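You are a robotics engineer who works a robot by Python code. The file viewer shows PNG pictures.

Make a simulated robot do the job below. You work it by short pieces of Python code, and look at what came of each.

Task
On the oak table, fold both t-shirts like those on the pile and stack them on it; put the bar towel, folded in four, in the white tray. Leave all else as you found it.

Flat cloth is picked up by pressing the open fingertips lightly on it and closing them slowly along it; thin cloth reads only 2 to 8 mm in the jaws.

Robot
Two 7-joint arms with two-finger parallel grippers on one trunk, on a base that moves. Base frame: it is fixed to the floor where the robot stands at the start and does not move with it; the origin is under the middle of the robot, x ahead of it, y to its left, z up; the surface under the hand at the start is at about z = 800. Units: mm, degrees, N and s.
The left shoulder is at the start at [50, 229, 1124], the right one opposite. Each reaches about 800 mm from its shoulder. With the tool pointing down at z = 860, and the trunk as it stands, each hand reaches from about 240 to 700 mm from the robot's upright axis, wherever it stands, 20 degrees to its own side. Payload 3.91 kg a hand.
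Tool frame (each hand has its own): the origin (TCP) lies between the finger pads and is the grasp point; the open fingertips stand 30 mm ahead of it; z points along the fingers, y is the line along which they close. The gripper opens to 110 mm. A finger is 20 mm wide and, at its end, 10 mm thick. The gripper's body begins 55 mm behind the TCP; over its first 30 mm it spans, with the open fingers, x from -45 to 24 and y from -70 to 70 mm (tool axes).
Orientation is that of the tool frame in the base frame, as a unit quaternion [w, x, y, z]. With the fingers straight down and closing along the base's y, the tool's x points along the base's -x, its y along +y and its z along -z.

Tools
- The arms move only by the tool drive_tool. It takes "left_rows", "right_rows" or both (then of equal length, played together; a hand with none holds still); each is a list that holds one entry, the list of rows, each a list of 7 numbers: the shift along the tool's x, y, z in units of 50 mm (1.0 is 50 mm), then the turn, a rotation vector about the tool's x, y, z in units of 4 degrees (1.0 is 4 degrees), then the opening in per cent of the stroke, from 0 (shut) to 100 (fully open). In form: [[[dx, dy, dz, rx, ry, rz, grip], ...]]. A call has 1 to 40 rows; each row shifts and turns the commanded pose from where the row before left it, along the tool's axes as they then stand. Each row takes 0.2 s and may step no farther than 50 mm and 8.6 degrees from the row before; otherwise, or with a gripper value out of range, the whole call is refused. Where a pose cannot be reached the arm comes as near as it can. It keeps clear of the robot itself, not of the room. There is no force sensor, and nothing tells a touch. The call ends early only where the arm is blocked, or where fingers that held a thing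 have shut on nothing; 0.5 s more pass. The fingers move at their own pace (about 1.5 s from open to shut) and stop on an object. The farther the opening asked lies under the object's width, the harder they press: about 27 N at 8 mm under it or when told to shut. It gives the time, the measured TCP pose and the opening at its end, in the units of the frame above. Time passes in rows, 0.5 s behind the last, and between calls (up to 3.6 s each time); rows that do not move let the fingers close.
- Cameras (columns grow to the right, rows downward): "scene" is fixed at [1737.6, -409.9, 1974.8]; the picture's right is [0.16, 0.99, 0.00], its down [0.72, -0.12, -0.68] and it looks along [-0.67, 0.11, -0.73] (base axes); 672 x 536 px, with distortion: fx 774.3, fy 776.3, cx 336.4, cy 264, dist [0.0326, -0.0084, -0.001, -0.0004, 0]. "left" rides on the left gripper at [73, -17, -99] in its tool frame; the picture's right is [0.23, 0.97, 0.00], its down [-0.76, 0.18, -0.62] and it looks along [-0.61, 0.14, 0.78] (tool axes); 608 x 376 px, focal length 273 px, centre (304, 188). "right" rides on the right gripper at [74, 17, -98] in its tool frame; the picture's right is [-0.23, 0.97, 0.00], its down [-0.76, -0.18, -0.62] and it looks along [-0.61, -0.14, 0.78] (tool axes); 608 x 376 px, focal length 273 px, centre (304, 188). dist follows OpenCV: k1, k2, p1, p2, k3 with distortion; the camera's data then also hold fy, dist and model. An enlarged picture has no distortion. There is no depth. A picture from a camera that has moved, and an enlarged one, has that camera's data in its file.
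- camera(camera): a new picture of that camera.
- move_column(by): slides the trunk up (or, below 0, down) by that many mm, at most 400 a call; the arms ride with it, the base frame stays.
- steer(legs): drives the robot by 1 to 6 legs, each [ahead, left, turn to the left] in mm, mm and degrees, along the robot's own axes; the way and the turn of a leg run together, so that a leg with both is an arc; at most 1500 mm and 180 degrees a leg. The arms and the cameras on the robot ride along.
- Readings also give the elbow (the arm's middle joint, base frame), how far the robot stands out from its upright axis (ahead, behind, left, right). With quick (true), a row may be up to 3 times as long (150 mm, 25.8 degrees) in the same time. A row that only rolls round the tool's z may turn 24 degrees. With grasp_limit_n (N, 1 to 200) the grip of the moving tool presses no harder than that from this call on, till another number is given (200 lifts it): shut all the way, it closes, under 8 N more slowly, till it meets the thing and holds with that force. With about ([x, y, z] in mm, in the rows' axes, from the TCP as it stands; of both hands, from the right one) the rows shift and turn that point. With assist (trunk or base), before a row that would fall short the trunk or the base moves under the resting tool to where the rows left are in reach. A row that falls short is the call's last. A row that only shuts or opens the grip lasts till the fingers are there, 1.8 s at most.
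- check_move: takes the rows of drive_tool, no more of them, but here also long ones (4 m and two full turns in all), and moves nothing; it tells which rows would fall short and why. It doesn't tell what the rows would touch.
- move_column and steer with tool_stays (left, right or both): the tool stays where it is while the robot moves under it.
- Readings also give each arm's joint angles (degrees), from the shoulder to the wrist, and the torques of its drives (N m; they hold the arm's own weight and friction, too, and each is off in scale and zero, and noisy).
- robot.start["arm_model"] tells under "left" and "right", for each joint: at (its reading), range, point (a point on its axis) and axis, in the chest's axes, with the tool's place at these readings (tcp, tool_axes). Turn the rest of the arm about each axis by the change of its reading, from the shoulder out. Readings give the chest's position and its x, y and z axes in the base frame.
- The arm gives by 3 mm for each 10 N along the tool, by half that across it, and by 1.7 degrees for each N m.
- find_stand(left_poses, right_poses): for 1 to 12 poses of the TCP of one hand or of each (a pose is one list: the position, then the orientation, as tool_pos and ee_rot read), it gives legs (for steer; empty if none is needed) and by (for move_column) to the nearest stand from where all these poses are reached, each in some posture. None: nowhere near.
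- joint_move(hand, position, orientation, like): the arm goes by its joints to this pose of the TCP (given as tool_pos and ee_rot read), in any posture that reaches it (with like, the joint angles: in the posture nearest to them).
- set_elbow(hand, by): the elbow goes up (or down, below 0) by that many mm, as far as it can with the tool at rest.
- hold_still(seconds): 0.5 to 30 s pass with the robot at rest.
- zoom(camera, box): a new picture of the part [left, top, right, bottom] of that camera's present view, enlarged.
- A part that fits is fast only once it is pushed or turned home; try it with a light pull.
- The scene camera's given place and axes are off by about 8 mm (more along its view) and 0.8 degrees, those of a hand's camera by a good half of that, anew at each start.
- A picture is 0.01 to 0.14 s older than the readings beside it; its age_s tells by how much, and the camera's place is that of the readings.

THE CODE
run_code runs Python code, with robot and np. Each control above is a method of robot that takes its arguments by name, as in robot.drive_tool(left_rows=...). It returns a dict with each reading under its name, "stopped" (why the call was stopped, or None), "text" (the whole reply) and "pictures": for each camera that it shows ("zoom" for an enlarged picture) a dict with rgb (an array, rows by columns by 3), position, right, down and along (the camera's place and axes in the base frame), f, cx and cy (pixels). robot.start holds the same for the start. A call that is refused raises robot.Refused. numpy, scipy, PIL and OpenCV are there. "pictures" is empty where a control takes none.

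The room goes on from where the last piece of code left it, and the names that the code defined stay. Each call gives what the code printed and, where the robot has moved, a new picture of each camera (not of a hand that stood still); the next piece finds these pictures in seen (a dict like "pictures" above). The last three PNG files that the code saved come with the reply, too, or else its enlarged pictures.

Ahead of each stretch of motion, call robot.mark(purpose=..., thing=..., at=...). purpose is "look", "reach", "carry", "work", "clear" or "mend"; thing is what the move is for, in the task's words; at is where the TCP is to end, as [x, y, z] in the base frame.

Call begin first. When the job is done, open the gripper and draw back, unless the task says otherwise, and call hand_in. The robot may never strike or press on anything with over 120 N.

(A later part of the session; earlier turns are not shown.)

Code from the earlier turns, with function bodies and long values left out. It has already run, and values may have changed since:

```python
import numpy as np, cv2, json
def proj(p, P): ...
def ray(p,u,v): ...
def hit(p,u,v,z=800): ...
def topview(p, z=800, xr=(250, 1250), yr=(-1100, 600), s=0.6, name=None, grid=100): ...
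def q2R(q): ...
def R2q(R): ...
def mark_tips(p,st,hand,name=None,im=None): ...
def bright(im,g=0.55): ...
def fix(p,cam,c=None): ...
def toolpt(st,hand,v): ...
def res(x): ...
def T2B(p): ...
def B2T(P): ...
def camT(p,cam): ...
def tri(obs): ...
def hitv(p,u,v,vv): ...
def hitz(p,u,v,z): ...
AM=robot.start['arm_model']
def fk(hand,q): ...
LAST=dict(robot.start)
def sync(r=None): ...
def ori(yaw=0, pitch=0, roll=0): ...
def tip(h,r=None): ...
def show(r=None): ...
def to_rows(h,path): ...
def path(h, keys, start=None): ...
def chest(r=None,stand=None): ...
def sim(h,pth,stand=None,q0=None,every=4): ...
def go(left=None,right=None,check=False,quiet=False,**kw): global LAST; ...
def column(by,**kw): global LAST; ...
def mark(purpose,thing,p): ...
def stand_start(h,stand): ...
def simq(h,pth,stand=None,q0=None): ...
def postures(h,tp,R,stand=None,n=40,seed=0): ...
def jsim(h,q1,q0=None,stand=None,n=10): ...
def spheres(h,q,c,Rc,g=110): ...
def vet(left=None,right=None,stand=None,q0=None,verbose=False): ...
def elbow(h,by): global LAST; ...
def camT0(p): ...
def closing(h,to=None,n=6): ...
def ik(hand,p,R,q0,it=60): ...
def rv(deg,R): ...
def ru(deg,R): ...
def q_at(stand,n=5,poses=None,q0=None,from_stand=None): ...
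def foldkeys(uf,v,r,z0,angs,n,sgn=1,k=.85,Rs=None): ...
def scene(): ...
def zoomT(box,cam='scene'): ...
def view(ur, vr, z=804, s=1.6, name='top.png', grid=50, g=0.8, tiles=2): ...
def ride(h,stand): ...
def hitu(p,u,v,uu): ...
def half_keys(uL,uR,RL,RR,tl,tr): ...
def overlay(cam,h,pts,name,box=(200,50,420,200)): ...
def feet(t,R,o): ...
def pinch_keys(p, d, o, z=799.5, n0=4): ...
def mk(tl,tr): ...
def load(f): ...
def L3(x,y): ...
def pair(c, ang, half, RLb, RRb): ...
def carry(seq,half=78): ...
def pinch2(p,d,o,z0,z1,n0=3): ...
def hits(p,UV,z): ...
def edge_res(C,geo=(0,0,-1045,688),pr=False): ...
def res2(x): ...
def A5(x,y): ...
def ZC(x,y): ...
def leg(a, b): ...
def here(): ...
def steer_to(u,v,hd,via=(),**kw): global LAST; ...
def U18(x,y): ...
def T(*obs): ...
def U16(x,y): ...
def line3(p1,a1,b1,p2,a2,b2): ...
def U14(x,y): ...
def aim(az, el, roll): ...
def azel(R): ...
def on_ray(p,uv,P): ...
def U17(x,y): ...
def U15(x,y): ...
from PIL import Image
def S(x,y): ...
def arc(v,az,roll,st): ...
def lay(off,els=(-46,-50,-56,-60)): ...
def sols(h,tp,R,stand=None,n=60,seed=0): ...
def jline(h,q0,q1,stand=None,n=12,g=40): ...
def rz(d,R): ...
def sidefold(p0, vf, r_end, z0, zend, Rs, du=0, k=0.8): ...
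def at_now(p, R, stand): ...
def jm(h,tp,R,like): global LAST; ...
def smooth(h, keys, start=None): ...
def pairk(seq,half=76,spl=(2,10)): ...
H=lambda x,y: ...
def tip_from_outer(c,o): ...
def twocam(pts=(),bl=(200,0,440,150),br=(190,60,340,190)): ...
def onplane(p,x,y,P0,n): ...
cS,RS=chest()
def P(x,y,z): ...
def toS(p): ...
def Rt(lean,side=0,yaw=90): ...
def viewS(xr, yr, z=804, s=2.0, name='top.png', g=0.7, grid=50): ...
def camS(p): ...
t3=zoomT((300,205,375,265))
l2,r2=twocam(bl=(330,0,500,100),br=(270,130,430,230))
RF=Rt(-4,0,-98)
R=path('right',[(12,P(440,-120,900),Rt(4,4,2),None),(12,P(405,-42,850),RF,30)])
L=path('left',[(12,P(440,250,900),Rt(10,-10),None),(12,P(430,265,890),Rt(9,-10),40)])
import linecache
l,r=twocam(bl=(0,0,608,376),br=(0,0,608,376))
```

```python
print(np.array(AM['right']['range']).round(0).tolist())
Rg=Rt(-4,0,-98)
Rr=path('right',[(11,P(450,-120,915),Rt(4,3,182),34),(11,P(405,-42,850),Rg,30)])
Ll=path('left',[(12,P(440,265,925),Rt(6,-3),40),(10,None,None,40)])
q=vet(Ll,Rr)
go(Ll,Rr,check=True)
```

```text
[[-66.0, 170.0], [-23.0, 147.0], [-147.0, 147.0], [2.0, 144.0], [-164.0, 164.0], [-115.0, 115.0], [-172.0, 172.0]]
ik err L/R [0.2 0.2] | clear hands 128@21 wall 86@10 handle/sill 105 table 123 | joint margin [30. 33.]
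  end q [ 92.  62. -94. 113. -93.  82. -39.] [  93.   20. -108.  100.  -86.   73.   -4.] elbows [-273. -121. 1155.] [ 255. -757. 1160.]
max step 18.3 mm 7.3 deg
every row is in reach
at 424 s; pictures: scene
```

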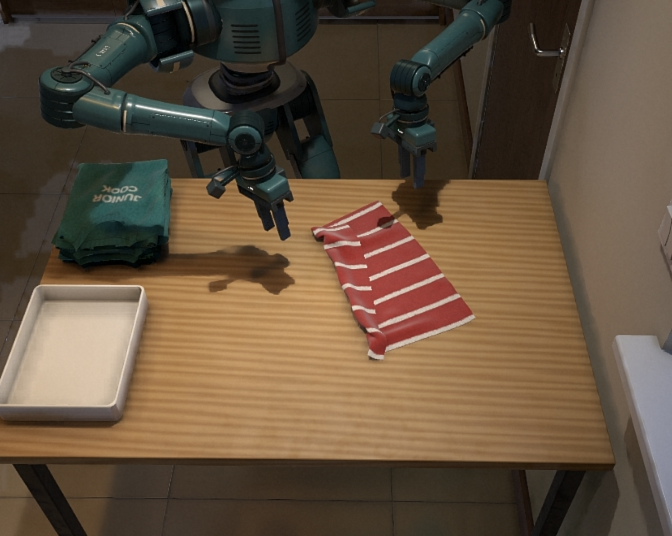

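```python
Rr=path('right',[(10,P(450,-120,915),Rt(4,3,182),34),(10,P(405,-42,845),Rg,30)])
Ll=path('left',[(12,P(440,230,920),Rt(6,-3),40),(8,None,None,40)])
q=vet(Ll,Rr)
mark('mend','bar towel',P(405,-42,875))
go(Ll,Rr)
r=zoomT((150,0,450,200),'right')
Image.fromarray(bright(r['rgb'],.7)).save('r.png')
r2=camT(robot.camera(camera='right')['pictures']['right'],'right')
im=topview(camS(r),z=806,xr=(350,480),yr=(-100,40),s=6,grid=10);Image.fromarray(bright(np.array(im),.7)).save('rt.png')
viewS((330,560),(-140,60),s=4)
```

```text
ik err L/R [0.2 0.2] | clear hands 97@19 wall 88@10 handle/sill 105 table 118 | joint margin [30. 33.]
  end q [ 92.  57. -94. 114. -94.  81. -34.] [  93.   20. -109.  100.  -87.   73.   -4.] elbows [-245. -123. 1154.] [ 255. -756. 1157.]
t 428.1 stopped None | robot [-206. -652.] 30.0 chest z 1149.6 out [480.0, 300.0, 540.0, 380.0]
  left tip [  59.2 -235.9  919.8] err [ 0.4 -0.9 -0.2] rot err 0.2 open 40.3 elbow [-244. -123. 1151.] q [91, 57, -93, 114, -94, 82, -34] tq [11.3, 0.42, 6.16, 0.99]
  right tip [ 164.7 -489.   844.4] err [-0.7 -1.4 -0.6] rot err 0.4 open 29.0 elbow [ 255. -756. 1157.] q [93, 20, -109, 100, -87, 73, -4] tq [8.99, 0.66, 4.38, -0.07]
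at 428 s; pictures: scene, right, left, r.png, rt.png, top.png
```

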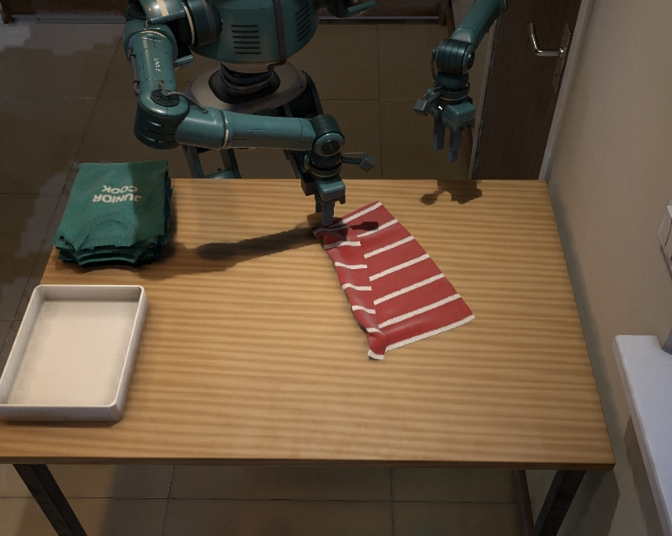

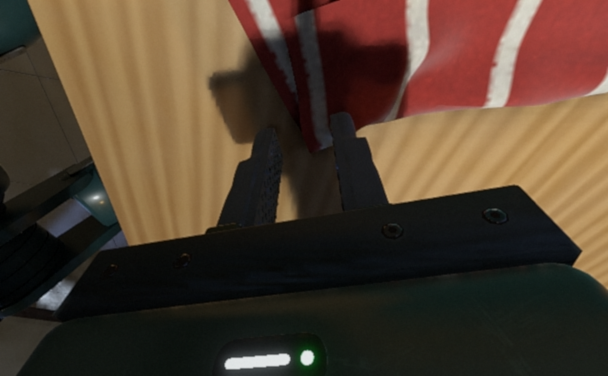

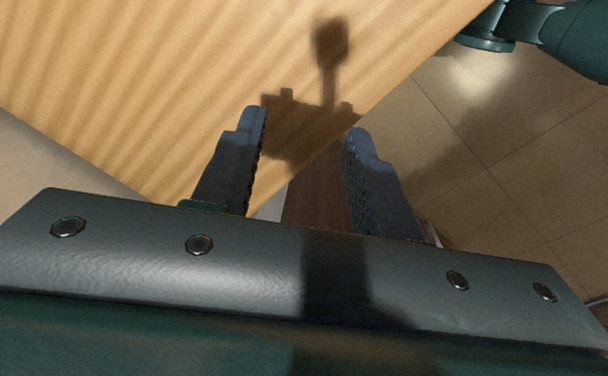

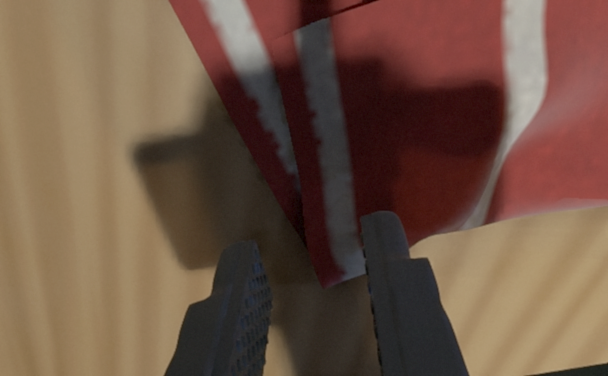

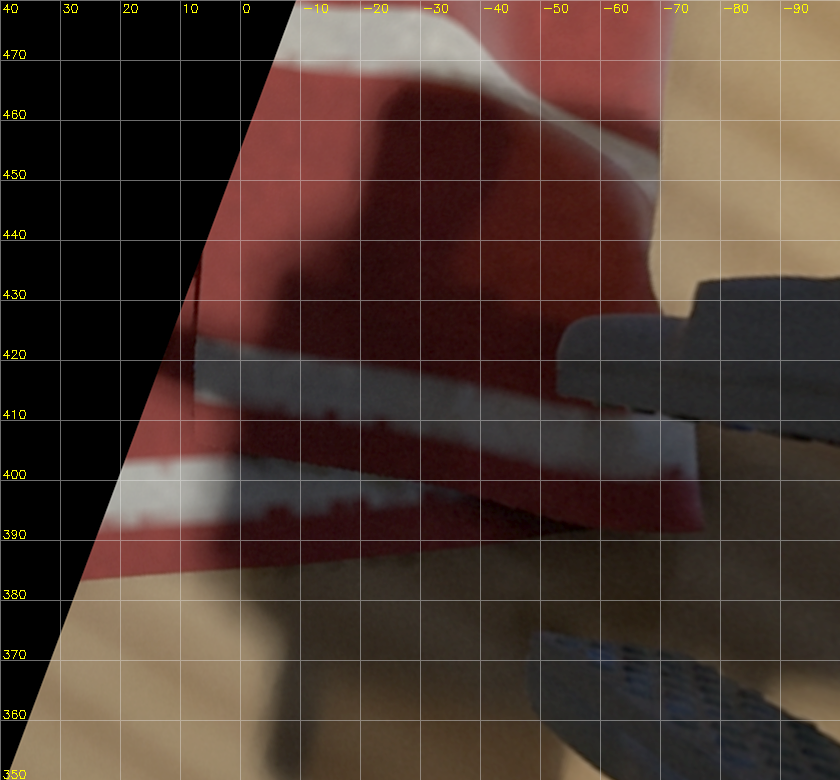

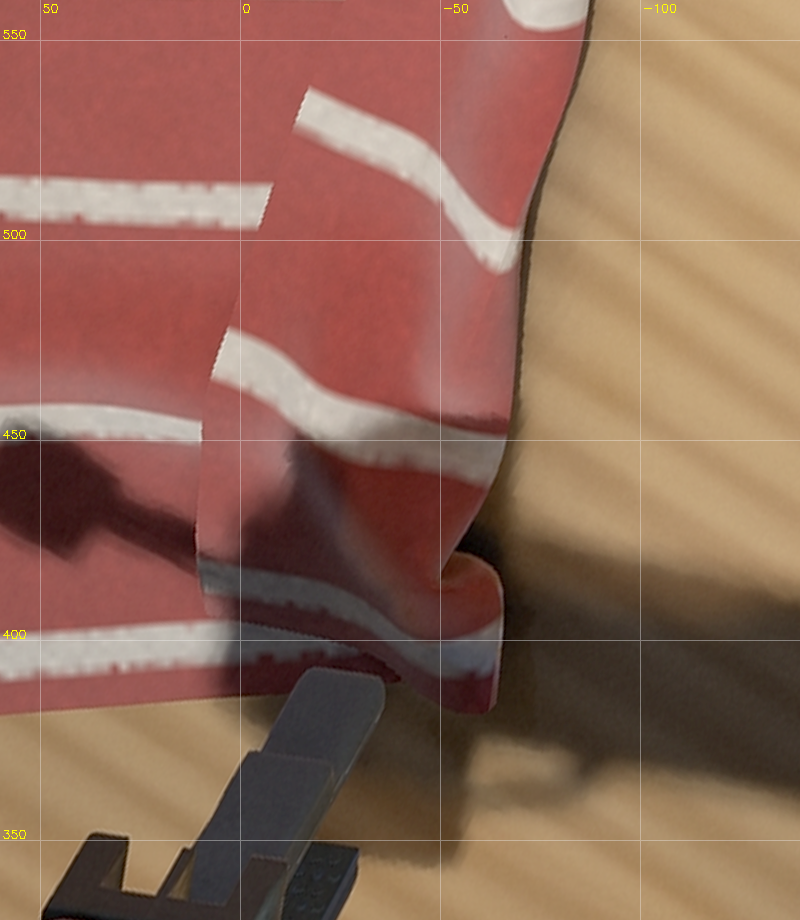

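```python
show()
d=RS@np.array([np.cos(np.radians(8)),-np.sin(np.radians(8)),0])
p=P(406.5,-37,0)
keys=pinch2(p,d,32,805.6,805.8,n0=4)
Rr=path('right',keys)
mark('mend','bar towel',P(416,-38,836))
go(None,Rr)
pe=tip('right')
Rr=path('right',[(3,pe+[0,0,22],None,0)])
go(None,Rr)
r=zoomT((190,30,420,180),'right')
Image.fromarray(bright(r['rgb'],.55)).resize((1216,752),Image.LANCZOS).save('r.png')
viewS((330,560),(-140,60),s=4)
```

```text
t 428.1 stopped None | robot [-206. -652.] 30.0 chest z 1149.6 out [480.0, 300.0, 540.0, 380.0]
  left tip [  59.2 -235.9  919.8] err [ 0.4 -0.9 -0.2] rot err 0.2 open 40.3 elbow [-244. -123. 1151.] q [91, 57, -93, 114, -94, 82, -34] tq [11.3, 0.42, 6.16, 0.99]
  right tip [ 164.7 -489.   844.4] err [-0.7 -1.4 -0.6] rot err 0.4 open 29.0 elbow [ 255. -756. 1157.] q [93, 20, -109, 100, -87, 73, -4] tq [8.99, 0.66, 4.38, -0.07]
t 431.0 stopped None | robot [-206. -652.] 30.0 chest z 1149.6 out [480.0, 300.0, 540.0, 370.0]
  left tip [  59.1 -235.8  919.8] err [ 0.3 -0.9 -0.2] rot err 0.2 open 40.3 elbow [-244. -123. 1151.] q [91, 57, -93, 114, -94, 82, -34] tq [11.36, 0.35, 6.16, 1.05]
  right tip [ 173.3 -480.3  805.2] err [-0.2 -1.6 -0.6] rot err 0.3 open 0.0 elbow [ 252. -746. 1133.] q [88, 18, -111, 95, -90, 70, -6] tq [9.57, 0.58, 4.03, -0.01]
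t 432.0 stopped None | robot [-206. -652.] 30.0 chest z 1149.6 out [480.0, 300.0, 540.0, 380.0]
  left tip [  59.2 -235.8  919.8] err [ 0.4 -0.8 -0.2] rot err 0.2 open 40.3 elbow [-244. -123. 1151.] q [91, 57, -93, 114, -94, 82, -34] tq [11.33, 0.3, 6.24, 1.03]
  right tip [ 173.3 -480.6  827.9] err [-0.2 -1.8  0.1] rot err 0.3 open 0.0 elbow [ 253. -749. 1145.] q [90, 19, -109, 96, -88, 72, -6] tq [9.57, 0.46, 4.16, -0.15]
at 432 s; pictures: scene, right, r.png, top.png
```

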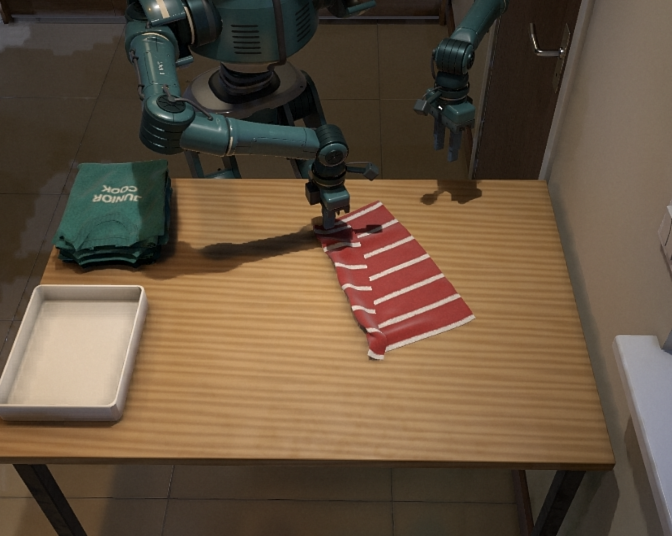

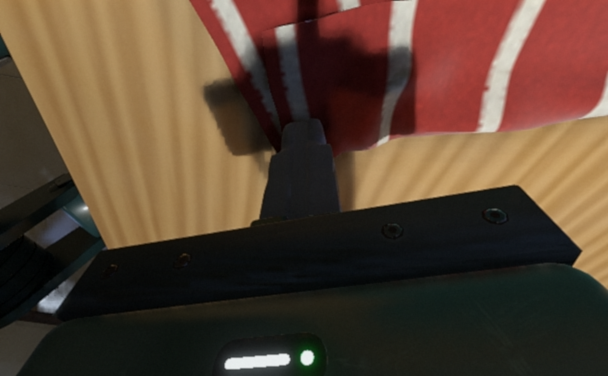

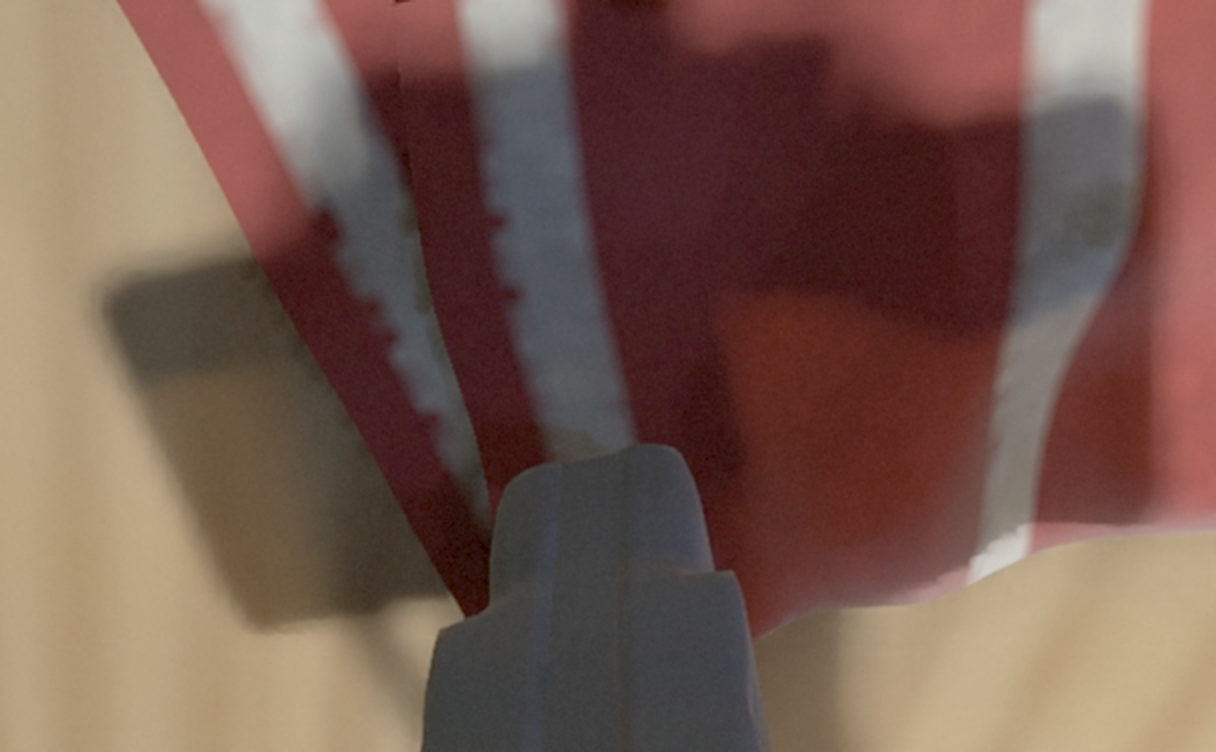

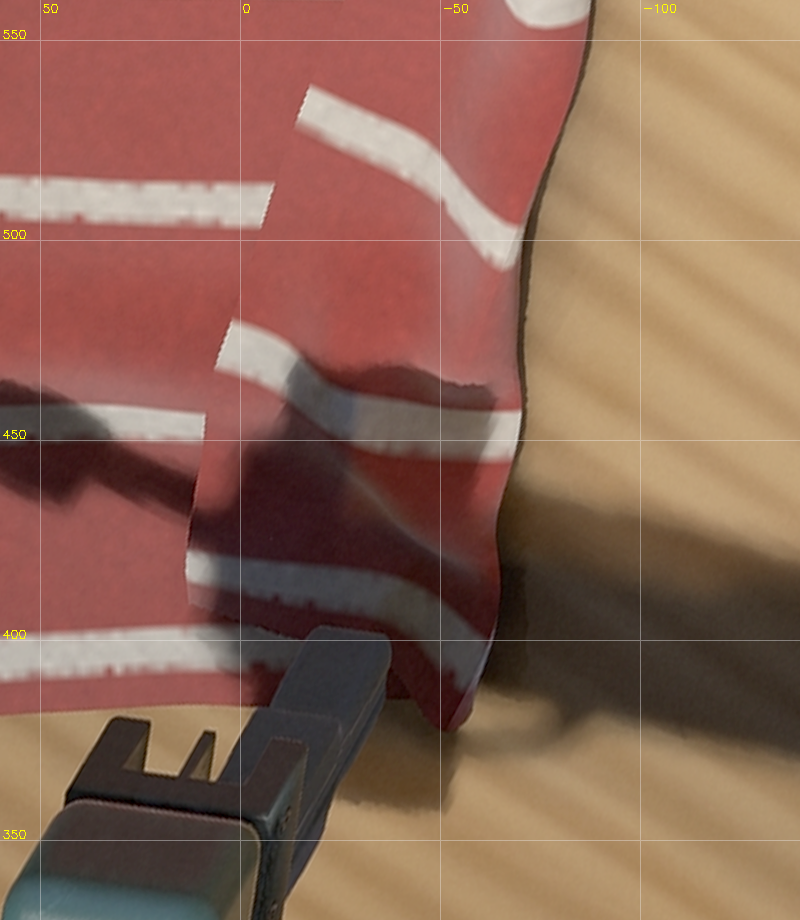

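```python
show()
r=zoomT((150,0,450,200),'right')
im=topview(camS(r),z=804,xr=(360,490),yr=(-90,40),s=6,grid=10);Image.fromarray(bright(np.array(im),.6)).save('rt.png')
p=viewS((360,490),(-90,40),s=6,grid=10,g=.6)
import re
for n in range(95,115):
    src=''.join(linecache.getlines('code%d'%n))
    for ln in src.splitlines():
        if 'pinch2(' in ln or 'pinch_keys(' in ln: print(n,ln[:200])
```

```text
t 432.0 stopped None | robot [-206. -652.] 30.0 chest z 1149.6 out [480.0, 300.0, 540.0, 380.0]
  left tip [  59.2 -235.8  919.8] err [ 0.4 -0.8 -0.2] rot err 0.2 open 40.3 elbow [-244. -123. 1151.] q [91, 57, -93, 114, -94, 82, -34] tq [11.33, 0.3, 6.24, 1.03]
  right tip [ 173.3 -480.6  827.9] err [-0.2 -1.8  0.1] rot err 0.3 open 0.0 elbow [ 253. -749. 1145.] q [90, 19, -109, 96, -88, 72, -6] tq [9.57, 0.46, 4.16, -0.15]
at 432 s; pictures: rt.png, top.png
```

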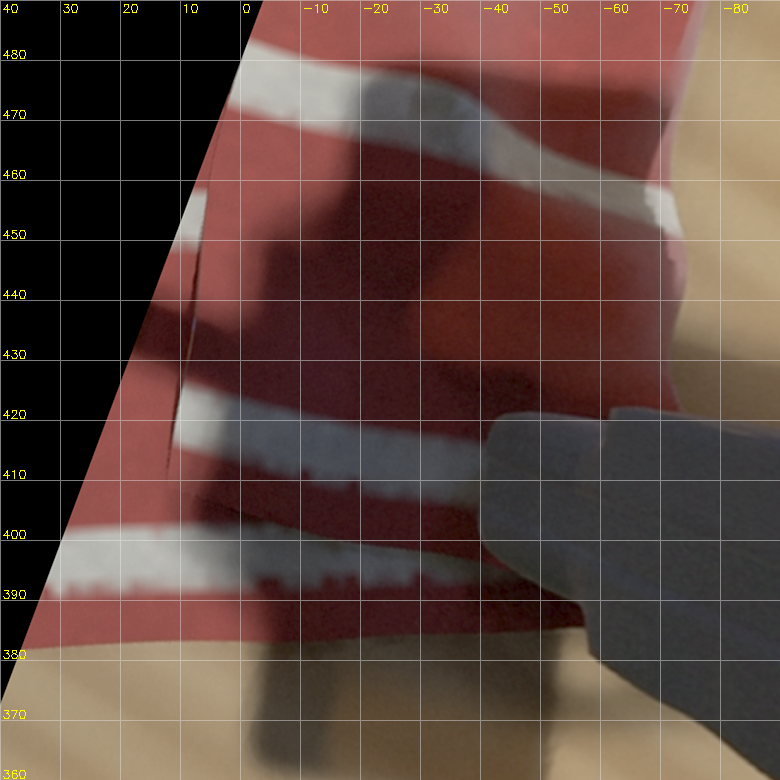

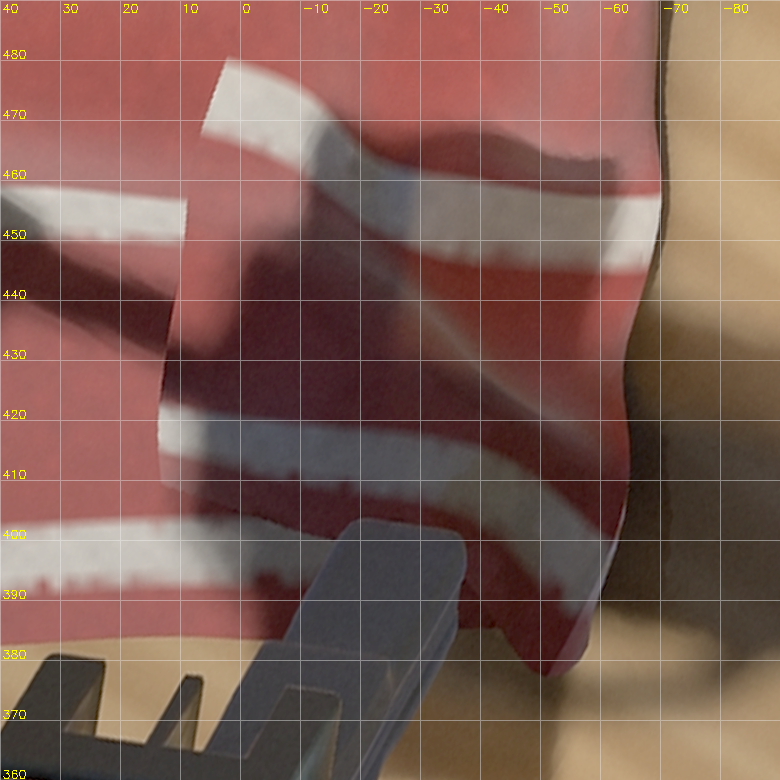

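```python
Rg2=Rt(0,0,-100)
d=RS@np.array([np.cos(np.radians(10)),-np.sin(np.radians(10)),0])
p=P(431,-16,0);Z=np.array([0,0,1.])
mark('mend','bar towel',P(441,-18,833))
go(None,path('right',[(4,p+Z*826,Rg2,36),(2,p+Z*810,None,36),(2,p+Z*802.5,None,36)]),quiet=True)
e=(tip('right',LAST)-tip('right'))[2];print('z err',round(e,1),'open',LAST['right_opening'],LAST['right_joint torques'][:4])
z=802.5
if e<0.1: z=801.2
keys=[(1,p+Z*z,None,36),(5,p+d*10+Z*z,None,16),(1,p+d*12+Z*z,None,0),(2,None,None,0)]
go(None,path('right',keys))
pe=tip('right')
go(None,path('right',[(3,pe+[0,0,28],None,0)]))
r=zoomT((190,30,420,180),'right')
Image.fromarray(bright(r['rgb'],.55)).resize((1216,752),Image.LANCZOS).save('r.png')
viewS((330,560),(-140,60),s=4)
```

```text
z err 0.4 open 35.4 [8.86, -0.12, 3.83, -0.4]
t 436.0 stopped None | robot [-206. -652.] 30.0 chest z 1149.7 out [500.0, 300.0, 540.0, 350.0]
  left tip [  59.  -235.9  919.9] err [ 0.2 -1.  -0.1] rot err 0.2 open 40.3 elbow [-244. -123. 1151.] q [91, 57, -93, 114, -94, 82, -34] tq [11.39, 0.29, 6.08, 1.05]
  right tip [ 185.5 -449.5  802.5] err [-0.6 -1.6  0. ] rot err 0.3 open 2.6 elbow [ 244. -721. 1134.] q [88, 14, -111, 89, -91, 68, -4] tq [9.07, 0.29, 3.43, -0.5]
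t 437.0 stopped None | robot [-206. -652.] 30.0 chest z 1149.7 out [500.0, 300.0, 540.0, 350.0]
  left tip [  59.1 -235.9  919.9] err [ 0.3 -1.  -0.1] rot err 0.2 open 40.3 elbow [-244. -123. 1151.] q [91, 57, -93, 114, -94, 82, -34] tq [11.56, 0.32, 6.15, 1.06]
  right tip [ 185.9 -449.6  829.6] err [-0.2 -1.7 -0.9] rot err 0.5 open 2.6 elbow [ 246. -726. 1149.] q [91, 15, -110, 91, -89, 71, -4] tq [9.91, -0.02, 4.26, -0.76]
at 437 s; pictures: scene, right, r.png, top.png
```

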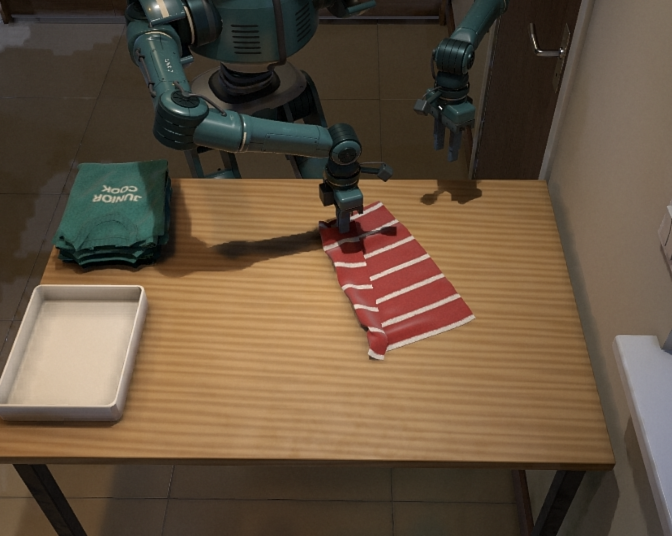

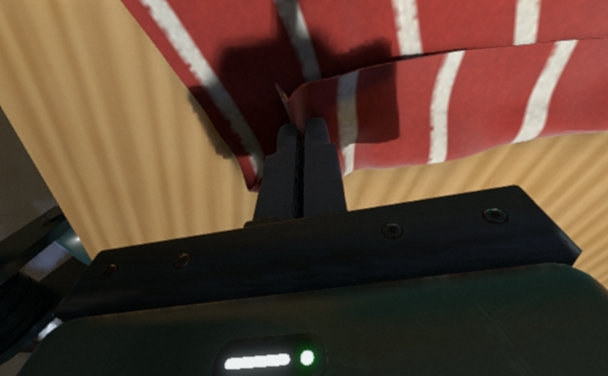

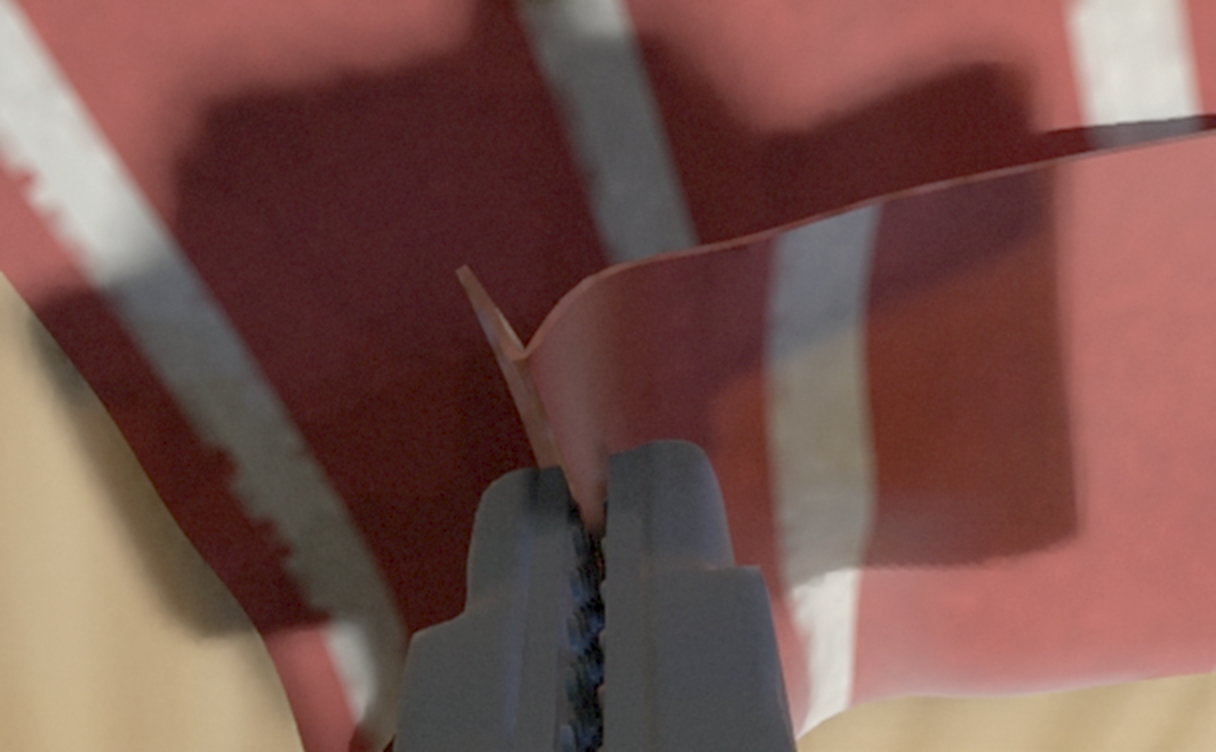

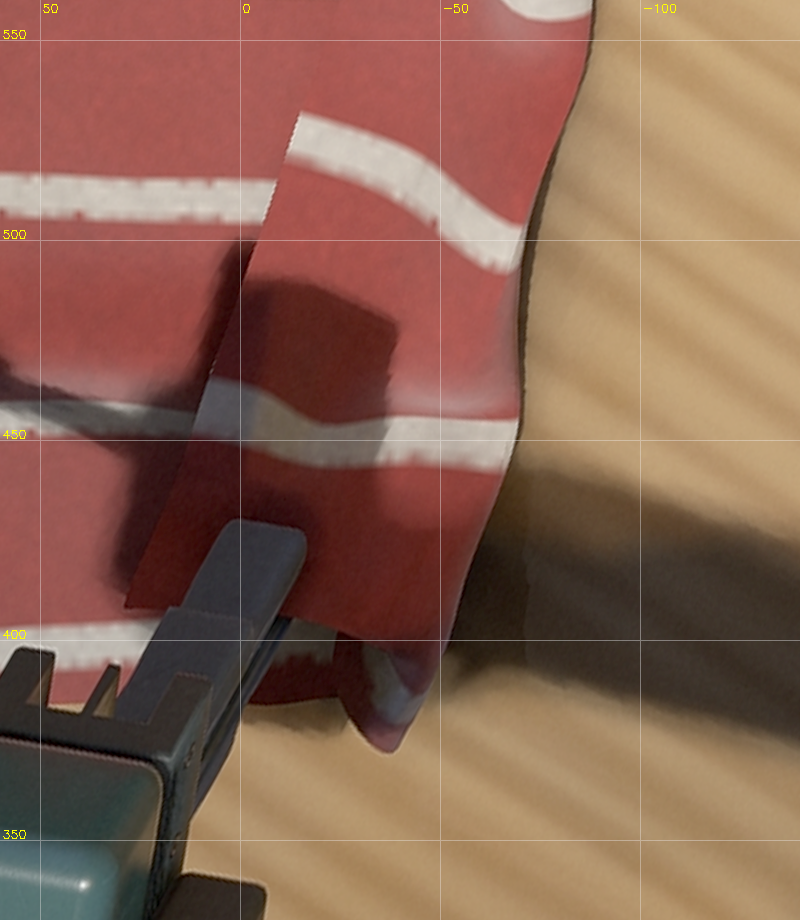

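```python
Rr=path('right',[(5,P(434,-42,870),Rt(0,0,-140),0),(6,P(424,-82,886),Rt(0,0,-186),0),(6,P(412,-118,868),Rt(0,0,-230),0),(5,P(408,-134,838),Rt(0,0,-268),0)])
Ll=path('left',[(8,P(436,215,916),None,42),(14,P(392,80,850),Rt(0,0,92),46)])
q=vet(Ll,Rr)
r=go(Ll,Rr,check=True)
if 'every row' in r['text']:
    mark('mend','bar towel',P(408,-134,868))
    go(Ll,Rr)
    viewS((330,800),(-220,180),s=2.2)
    twocam(bl=(150,0,450,190),br=(100,0,500,250))
```

```text
ik err L/R [0.2 0.2] | clear hands 76@21 wall 88@0 handle/sill 102 table 114 | joint margin [29. 13.]
  end q [ 84.  31. -98. 110. -99.  82.  -7.] [  76.   39.  -91.  110. -103.   85.  159.] elbows [-111. -172. 1117.] [ 256. -862. 1090.]
max step 16.8 mm 8.0 deg
every row is in reach
t 442.0 stopped None | robot [-206. -652.] 30.0 chest z 1149.1 out [470.0, 300.0, 430.0, 470.0]
  left tip [  92.9 -389.7  849.5] err [ 0.1 -1.  -0.5] rot err 0.4 open 46.1 elbow [-111. -172. 1117.] q [84, 30, -98, 111, -99, 81, -7] tq [12.66, 0.9, 6.13, 1.91]
  right tip [ 214.8 -566.9  837.8] err [ 0.5 -1.3 -0.2] rot err 0.3 open 2.3 elbow [ 262. -842. 1170.] q [96, 36, -115, 110, -92, 68, 161] tq [8.4, -0.2, 3.77, -0.21]
at 442 s; pictures: scene, right, left, top.png, c.png
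```

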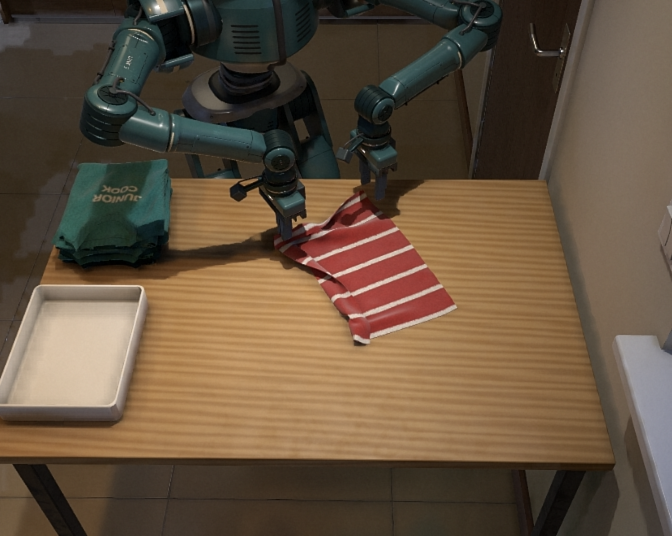

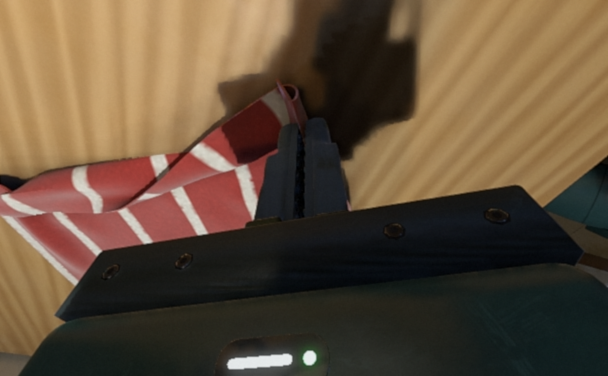

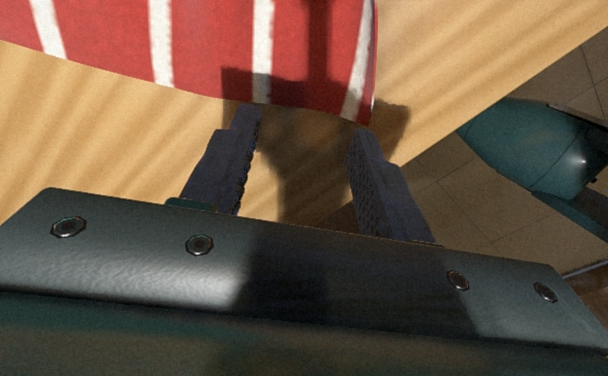

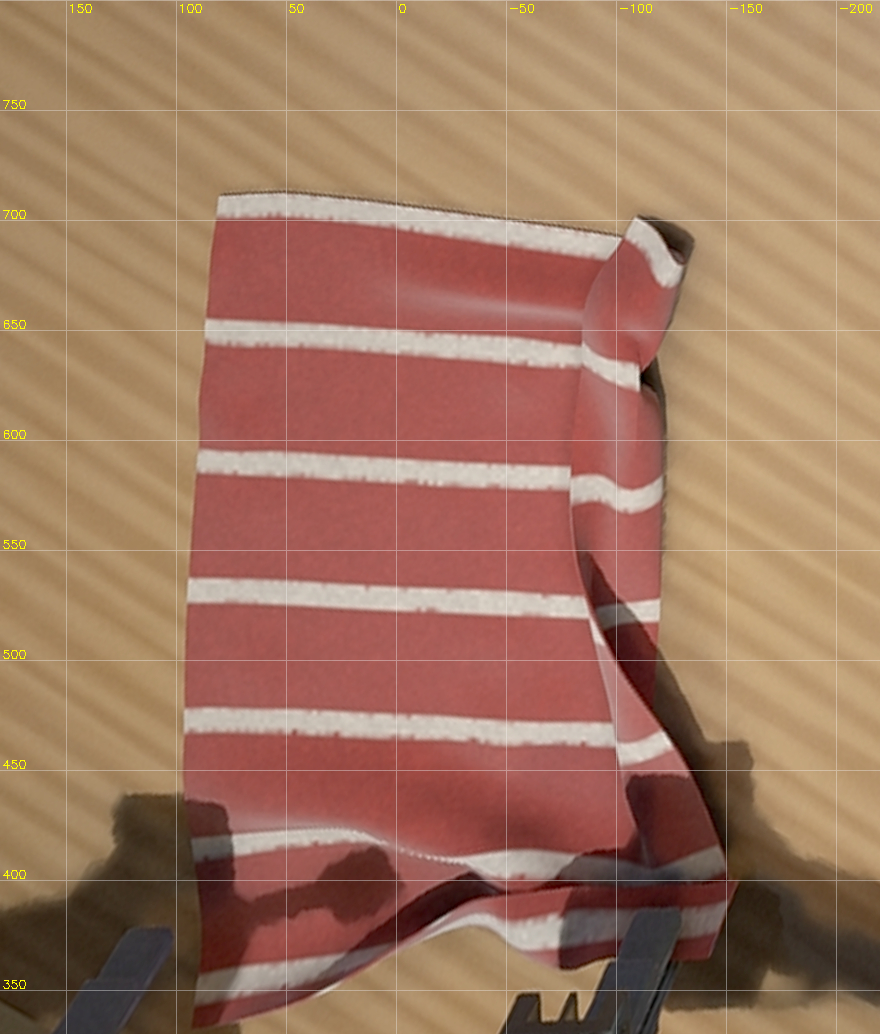

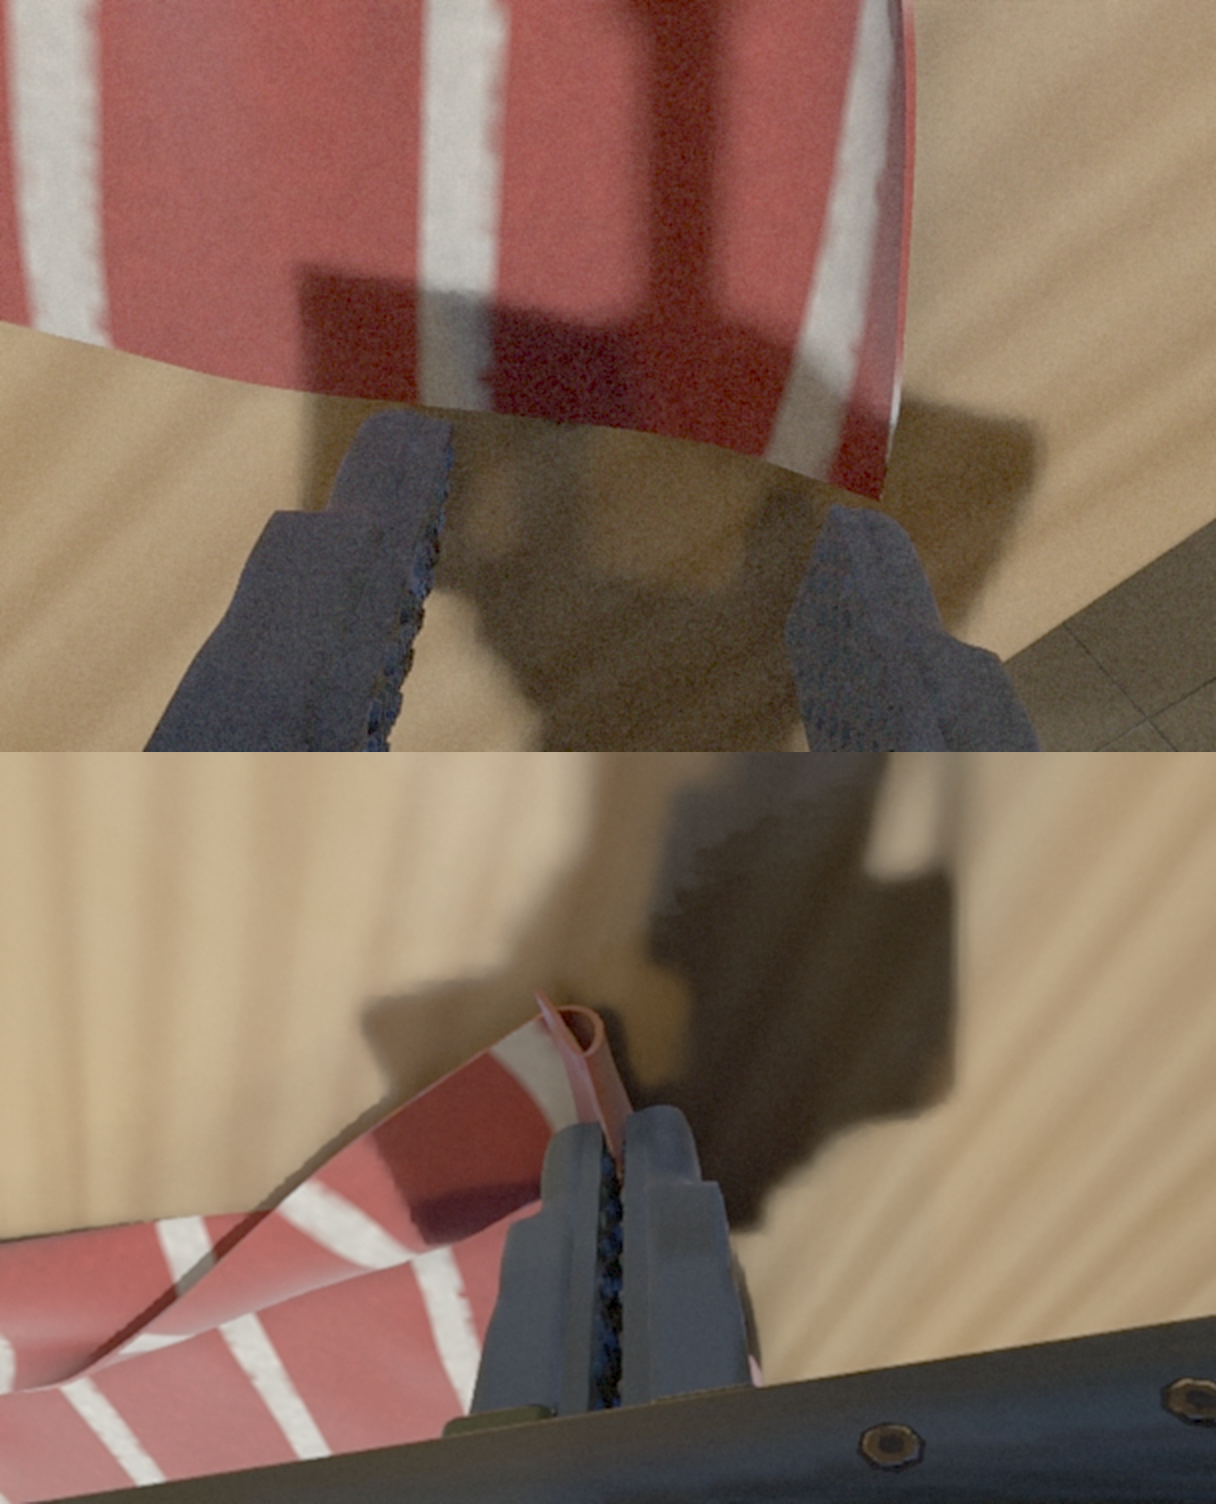

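```python
l=zoomT((200,0,480,175),'left')
im=topview(camS(l),z=803,xr=(300,440),yr=(-10,120),s=6,grid=10);Image.fromarray(bright(np.array(im),.6)).save('lt.png')
p=viewS((300,440),(-170,120),s=4,grid=10,g=.6)
```

```text
at 442 s; pictures: lt.png, top.png
```

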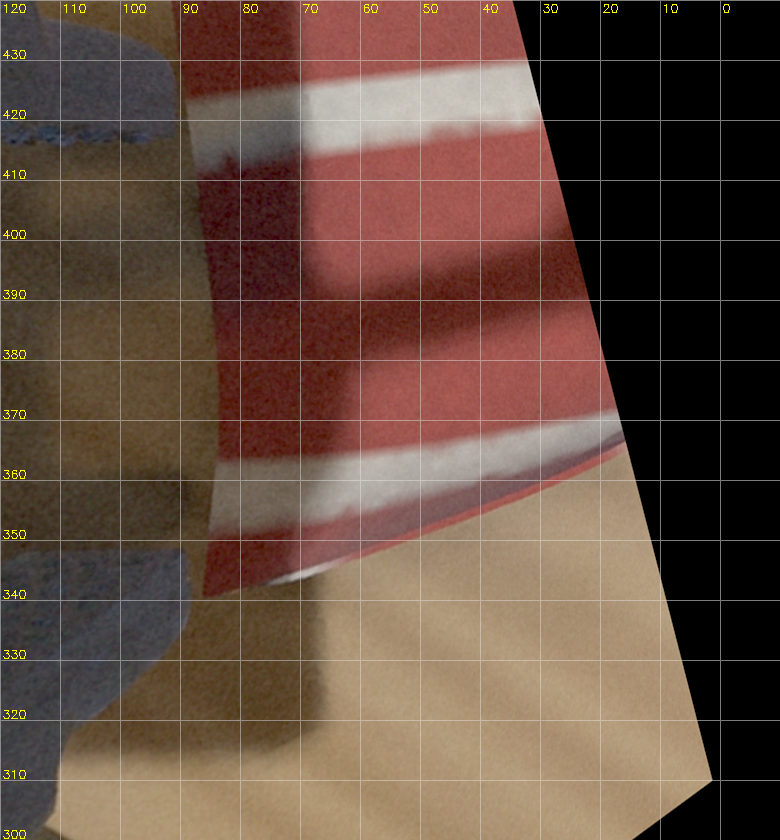

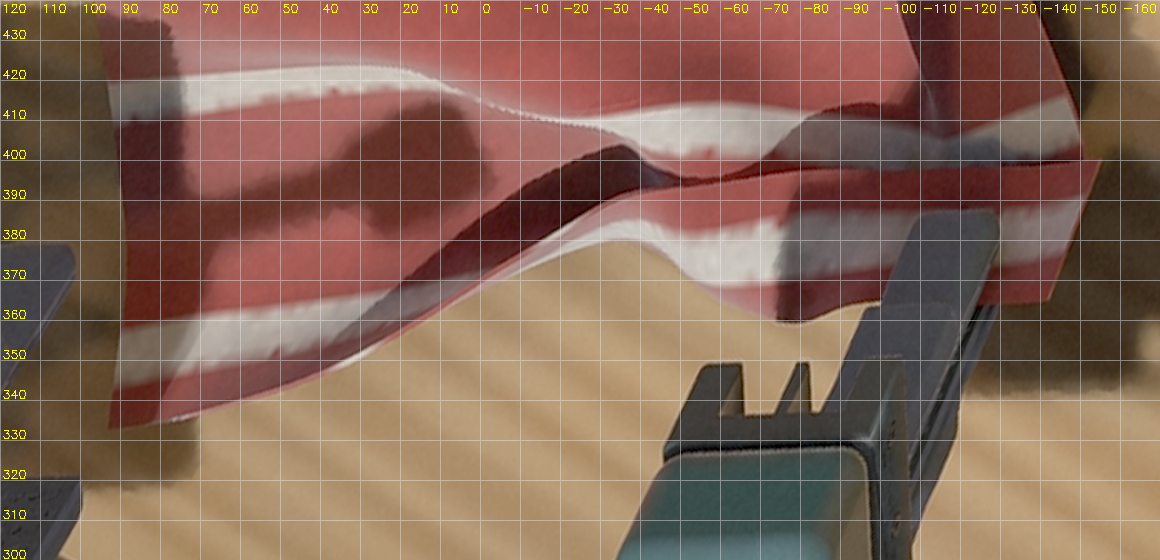

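```python
Rl=Rt(0,0,100)
d=RS@np.array([np.cos(np.radians(10)),np.sin(np.radians(10)),0])
p=P(363,63,0)
keys=[(4,p+Z*820,Rl,48)]+pinch2(p,d,48,800.8,801.0,n0=2)
keys[3]=(5,)+keys[3][1:]
Ll=path('left',keys)
q=vet(Ll,None)
mark('reach','bar towel',P(381,66,831))
go(Ll,None)
l=zoomT((190,30,420,180),'left')
Image.fromarray(bright(l['rgb'],.55)).resize((1216,752),Image.LANCZOS).save('l.png')
# check the lift
Ll=path('left',[(4,P(405,72,845),Rt(0,0,92),0),(8,P(490,76,1000),Rt(12,0,90),0),(8,P(575,76,1145),Rt(28,0,90),0)])
Rr=path('right',[(4,P(408,-134,845),Rt(0,0,92),0),(8,P(490,-134,1000),Rt(12,0,90),0),(8,P(575,-134,1145),Rt(28,0,90),0)])
q=vet(Ll,Rr);r=go(Ll,Rr,check=True)
```

```text
ik err L/R [0.2 0. ] | clear hands 56@7 wall 140@0 handle/sill 121 table 77 | joint margin [31. 11.]
  end q [  79.   27. -101.  108. -105.   78.    3.] [  96.   36. -115.  110.  -92.   68.  161.] elbows [-100. -184. 1089.] [ 262. -842. 1170.]
t 445.5 stopped None | robot [-206. -652.] 30.0 chest z 1150.0 out [470.0, 300.0, 420.0, 470.0]
  left tip [  90.3 -408.4  803.9] err [ 0.3 -2.   2.9] rot err 0.3 open 2.0 elbow [-100. -184. 1092.] q [79, 27, -102, 108, -105, 78, 4] tq [10.49, 1.2, 4.07, 1.47]
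  right tip [ 214.5 -567.1  837.9] err [ 0.1 -1.5 -0.1] rot err 0.2 open 2.3 elbow [ 262. -842. 1170.] q [96, 36, -115, 110, -93, 68, 161] tq [8.7, 0.2, 3.9, -0.2]
ik err L/R [0.2 0.2] | clear hands 58@0 wall 142@6 handle/sill 124 table 86 | joint margin [25. 11.]
  end q [112.  22. -87.  82. -95.  90. -30.] [111.  31. -85.  86. -96.  91. 145.] elbows [ -91. -212. 1263.] [ 247. -819. 1249.]
max step 27.8 mm 2.0 deg
every row is in reach
at 446 s; pictures: scene, left, l.png
```

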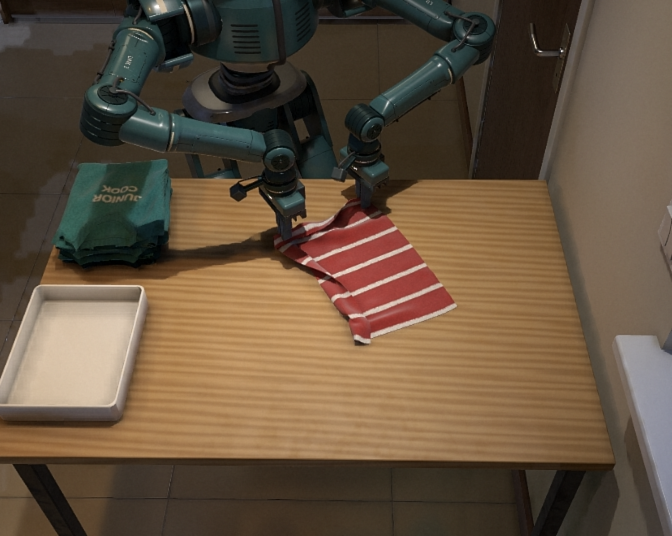

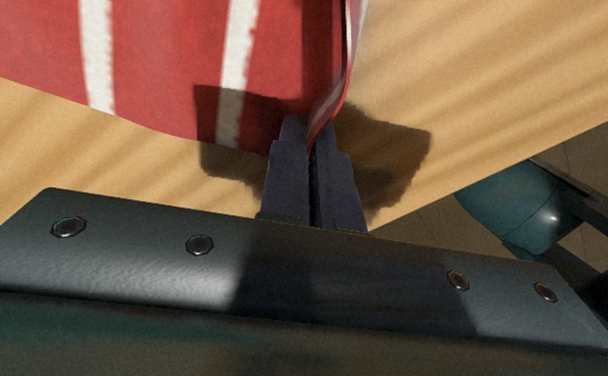

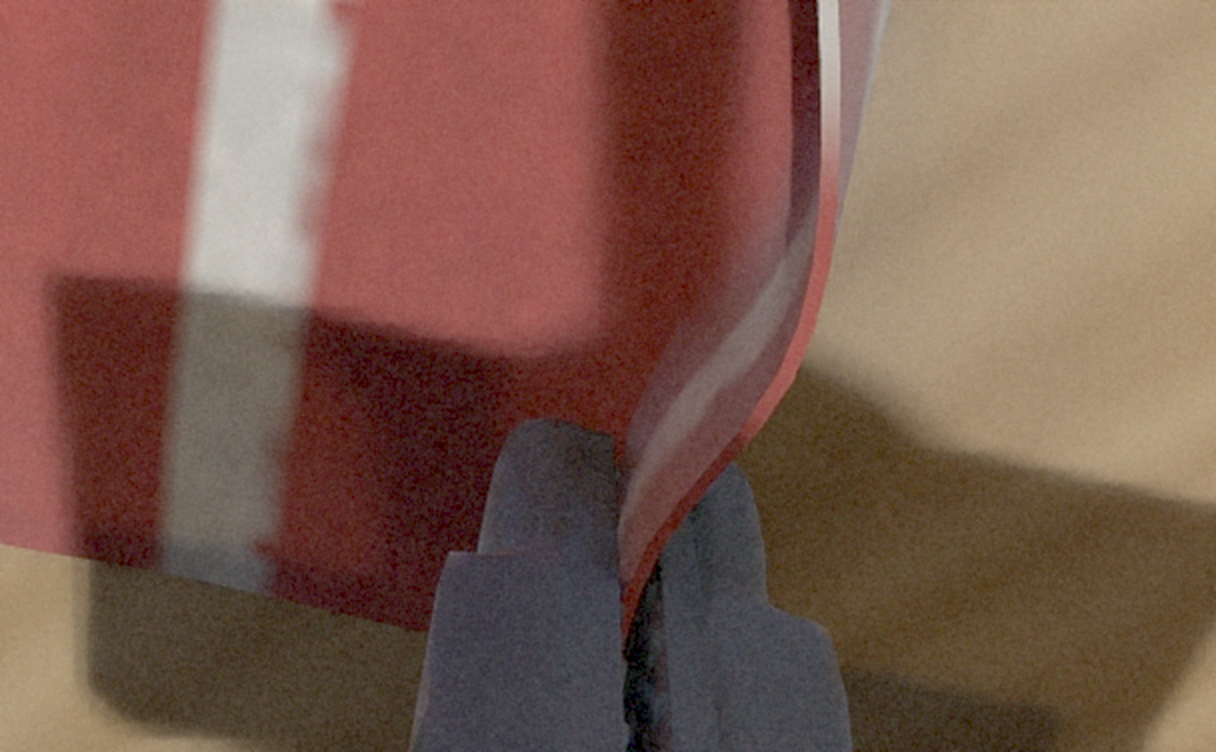

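```python
Ll=path('left',[(4,P(402,72,848),Rt(0,0,92),0),(7,P(470,77,1000),Rt(10,0,90),0)])
Rr=path('right',[(4,P(408,-134,850),Rt(0,0,92),0),(7,P(470,-134,1000),Rt(10,0,90),0)])
mark('work','bar towel',P(470,-134,1030))
go(Ll,Rr)
p=zoomT((240,90,500,370));Image.fromarray(bright(p['rgb'],.75)).resize((1040,1120),Image.LANCZOS).save('z.png')
twocam(bl=(100,0,500,250),br=(100,0,500,250))
```

```text
t 448.2 stopped None | robot [-206. -652.] 30.0 chest z 1145.8 out [510.0, 300.0, 420.0, 460.0]
  left tip [ 161.6 -353.2 1000.3] err [-0.1 -1.1  0.3] rot err 0.3 open 2.0 elbow [-102. -180. 1196.] q [100, 28, -90, 102, -90, 90, -16] tq [14.37, 0.95, 6.0, 0.25]
  right tip [ 267.9 -535.4  999.4] err [-0.  -1.  -0.6] rot err 0.2 open 2.3 elbow [ 247. -854. 1243.] q [113, 37, -106, 106, -82, 80, 157] tq [8.63, -0.6, 4.03, -1.63]
at 449 s; pictures: scene, right, left, z.png, c.png
```

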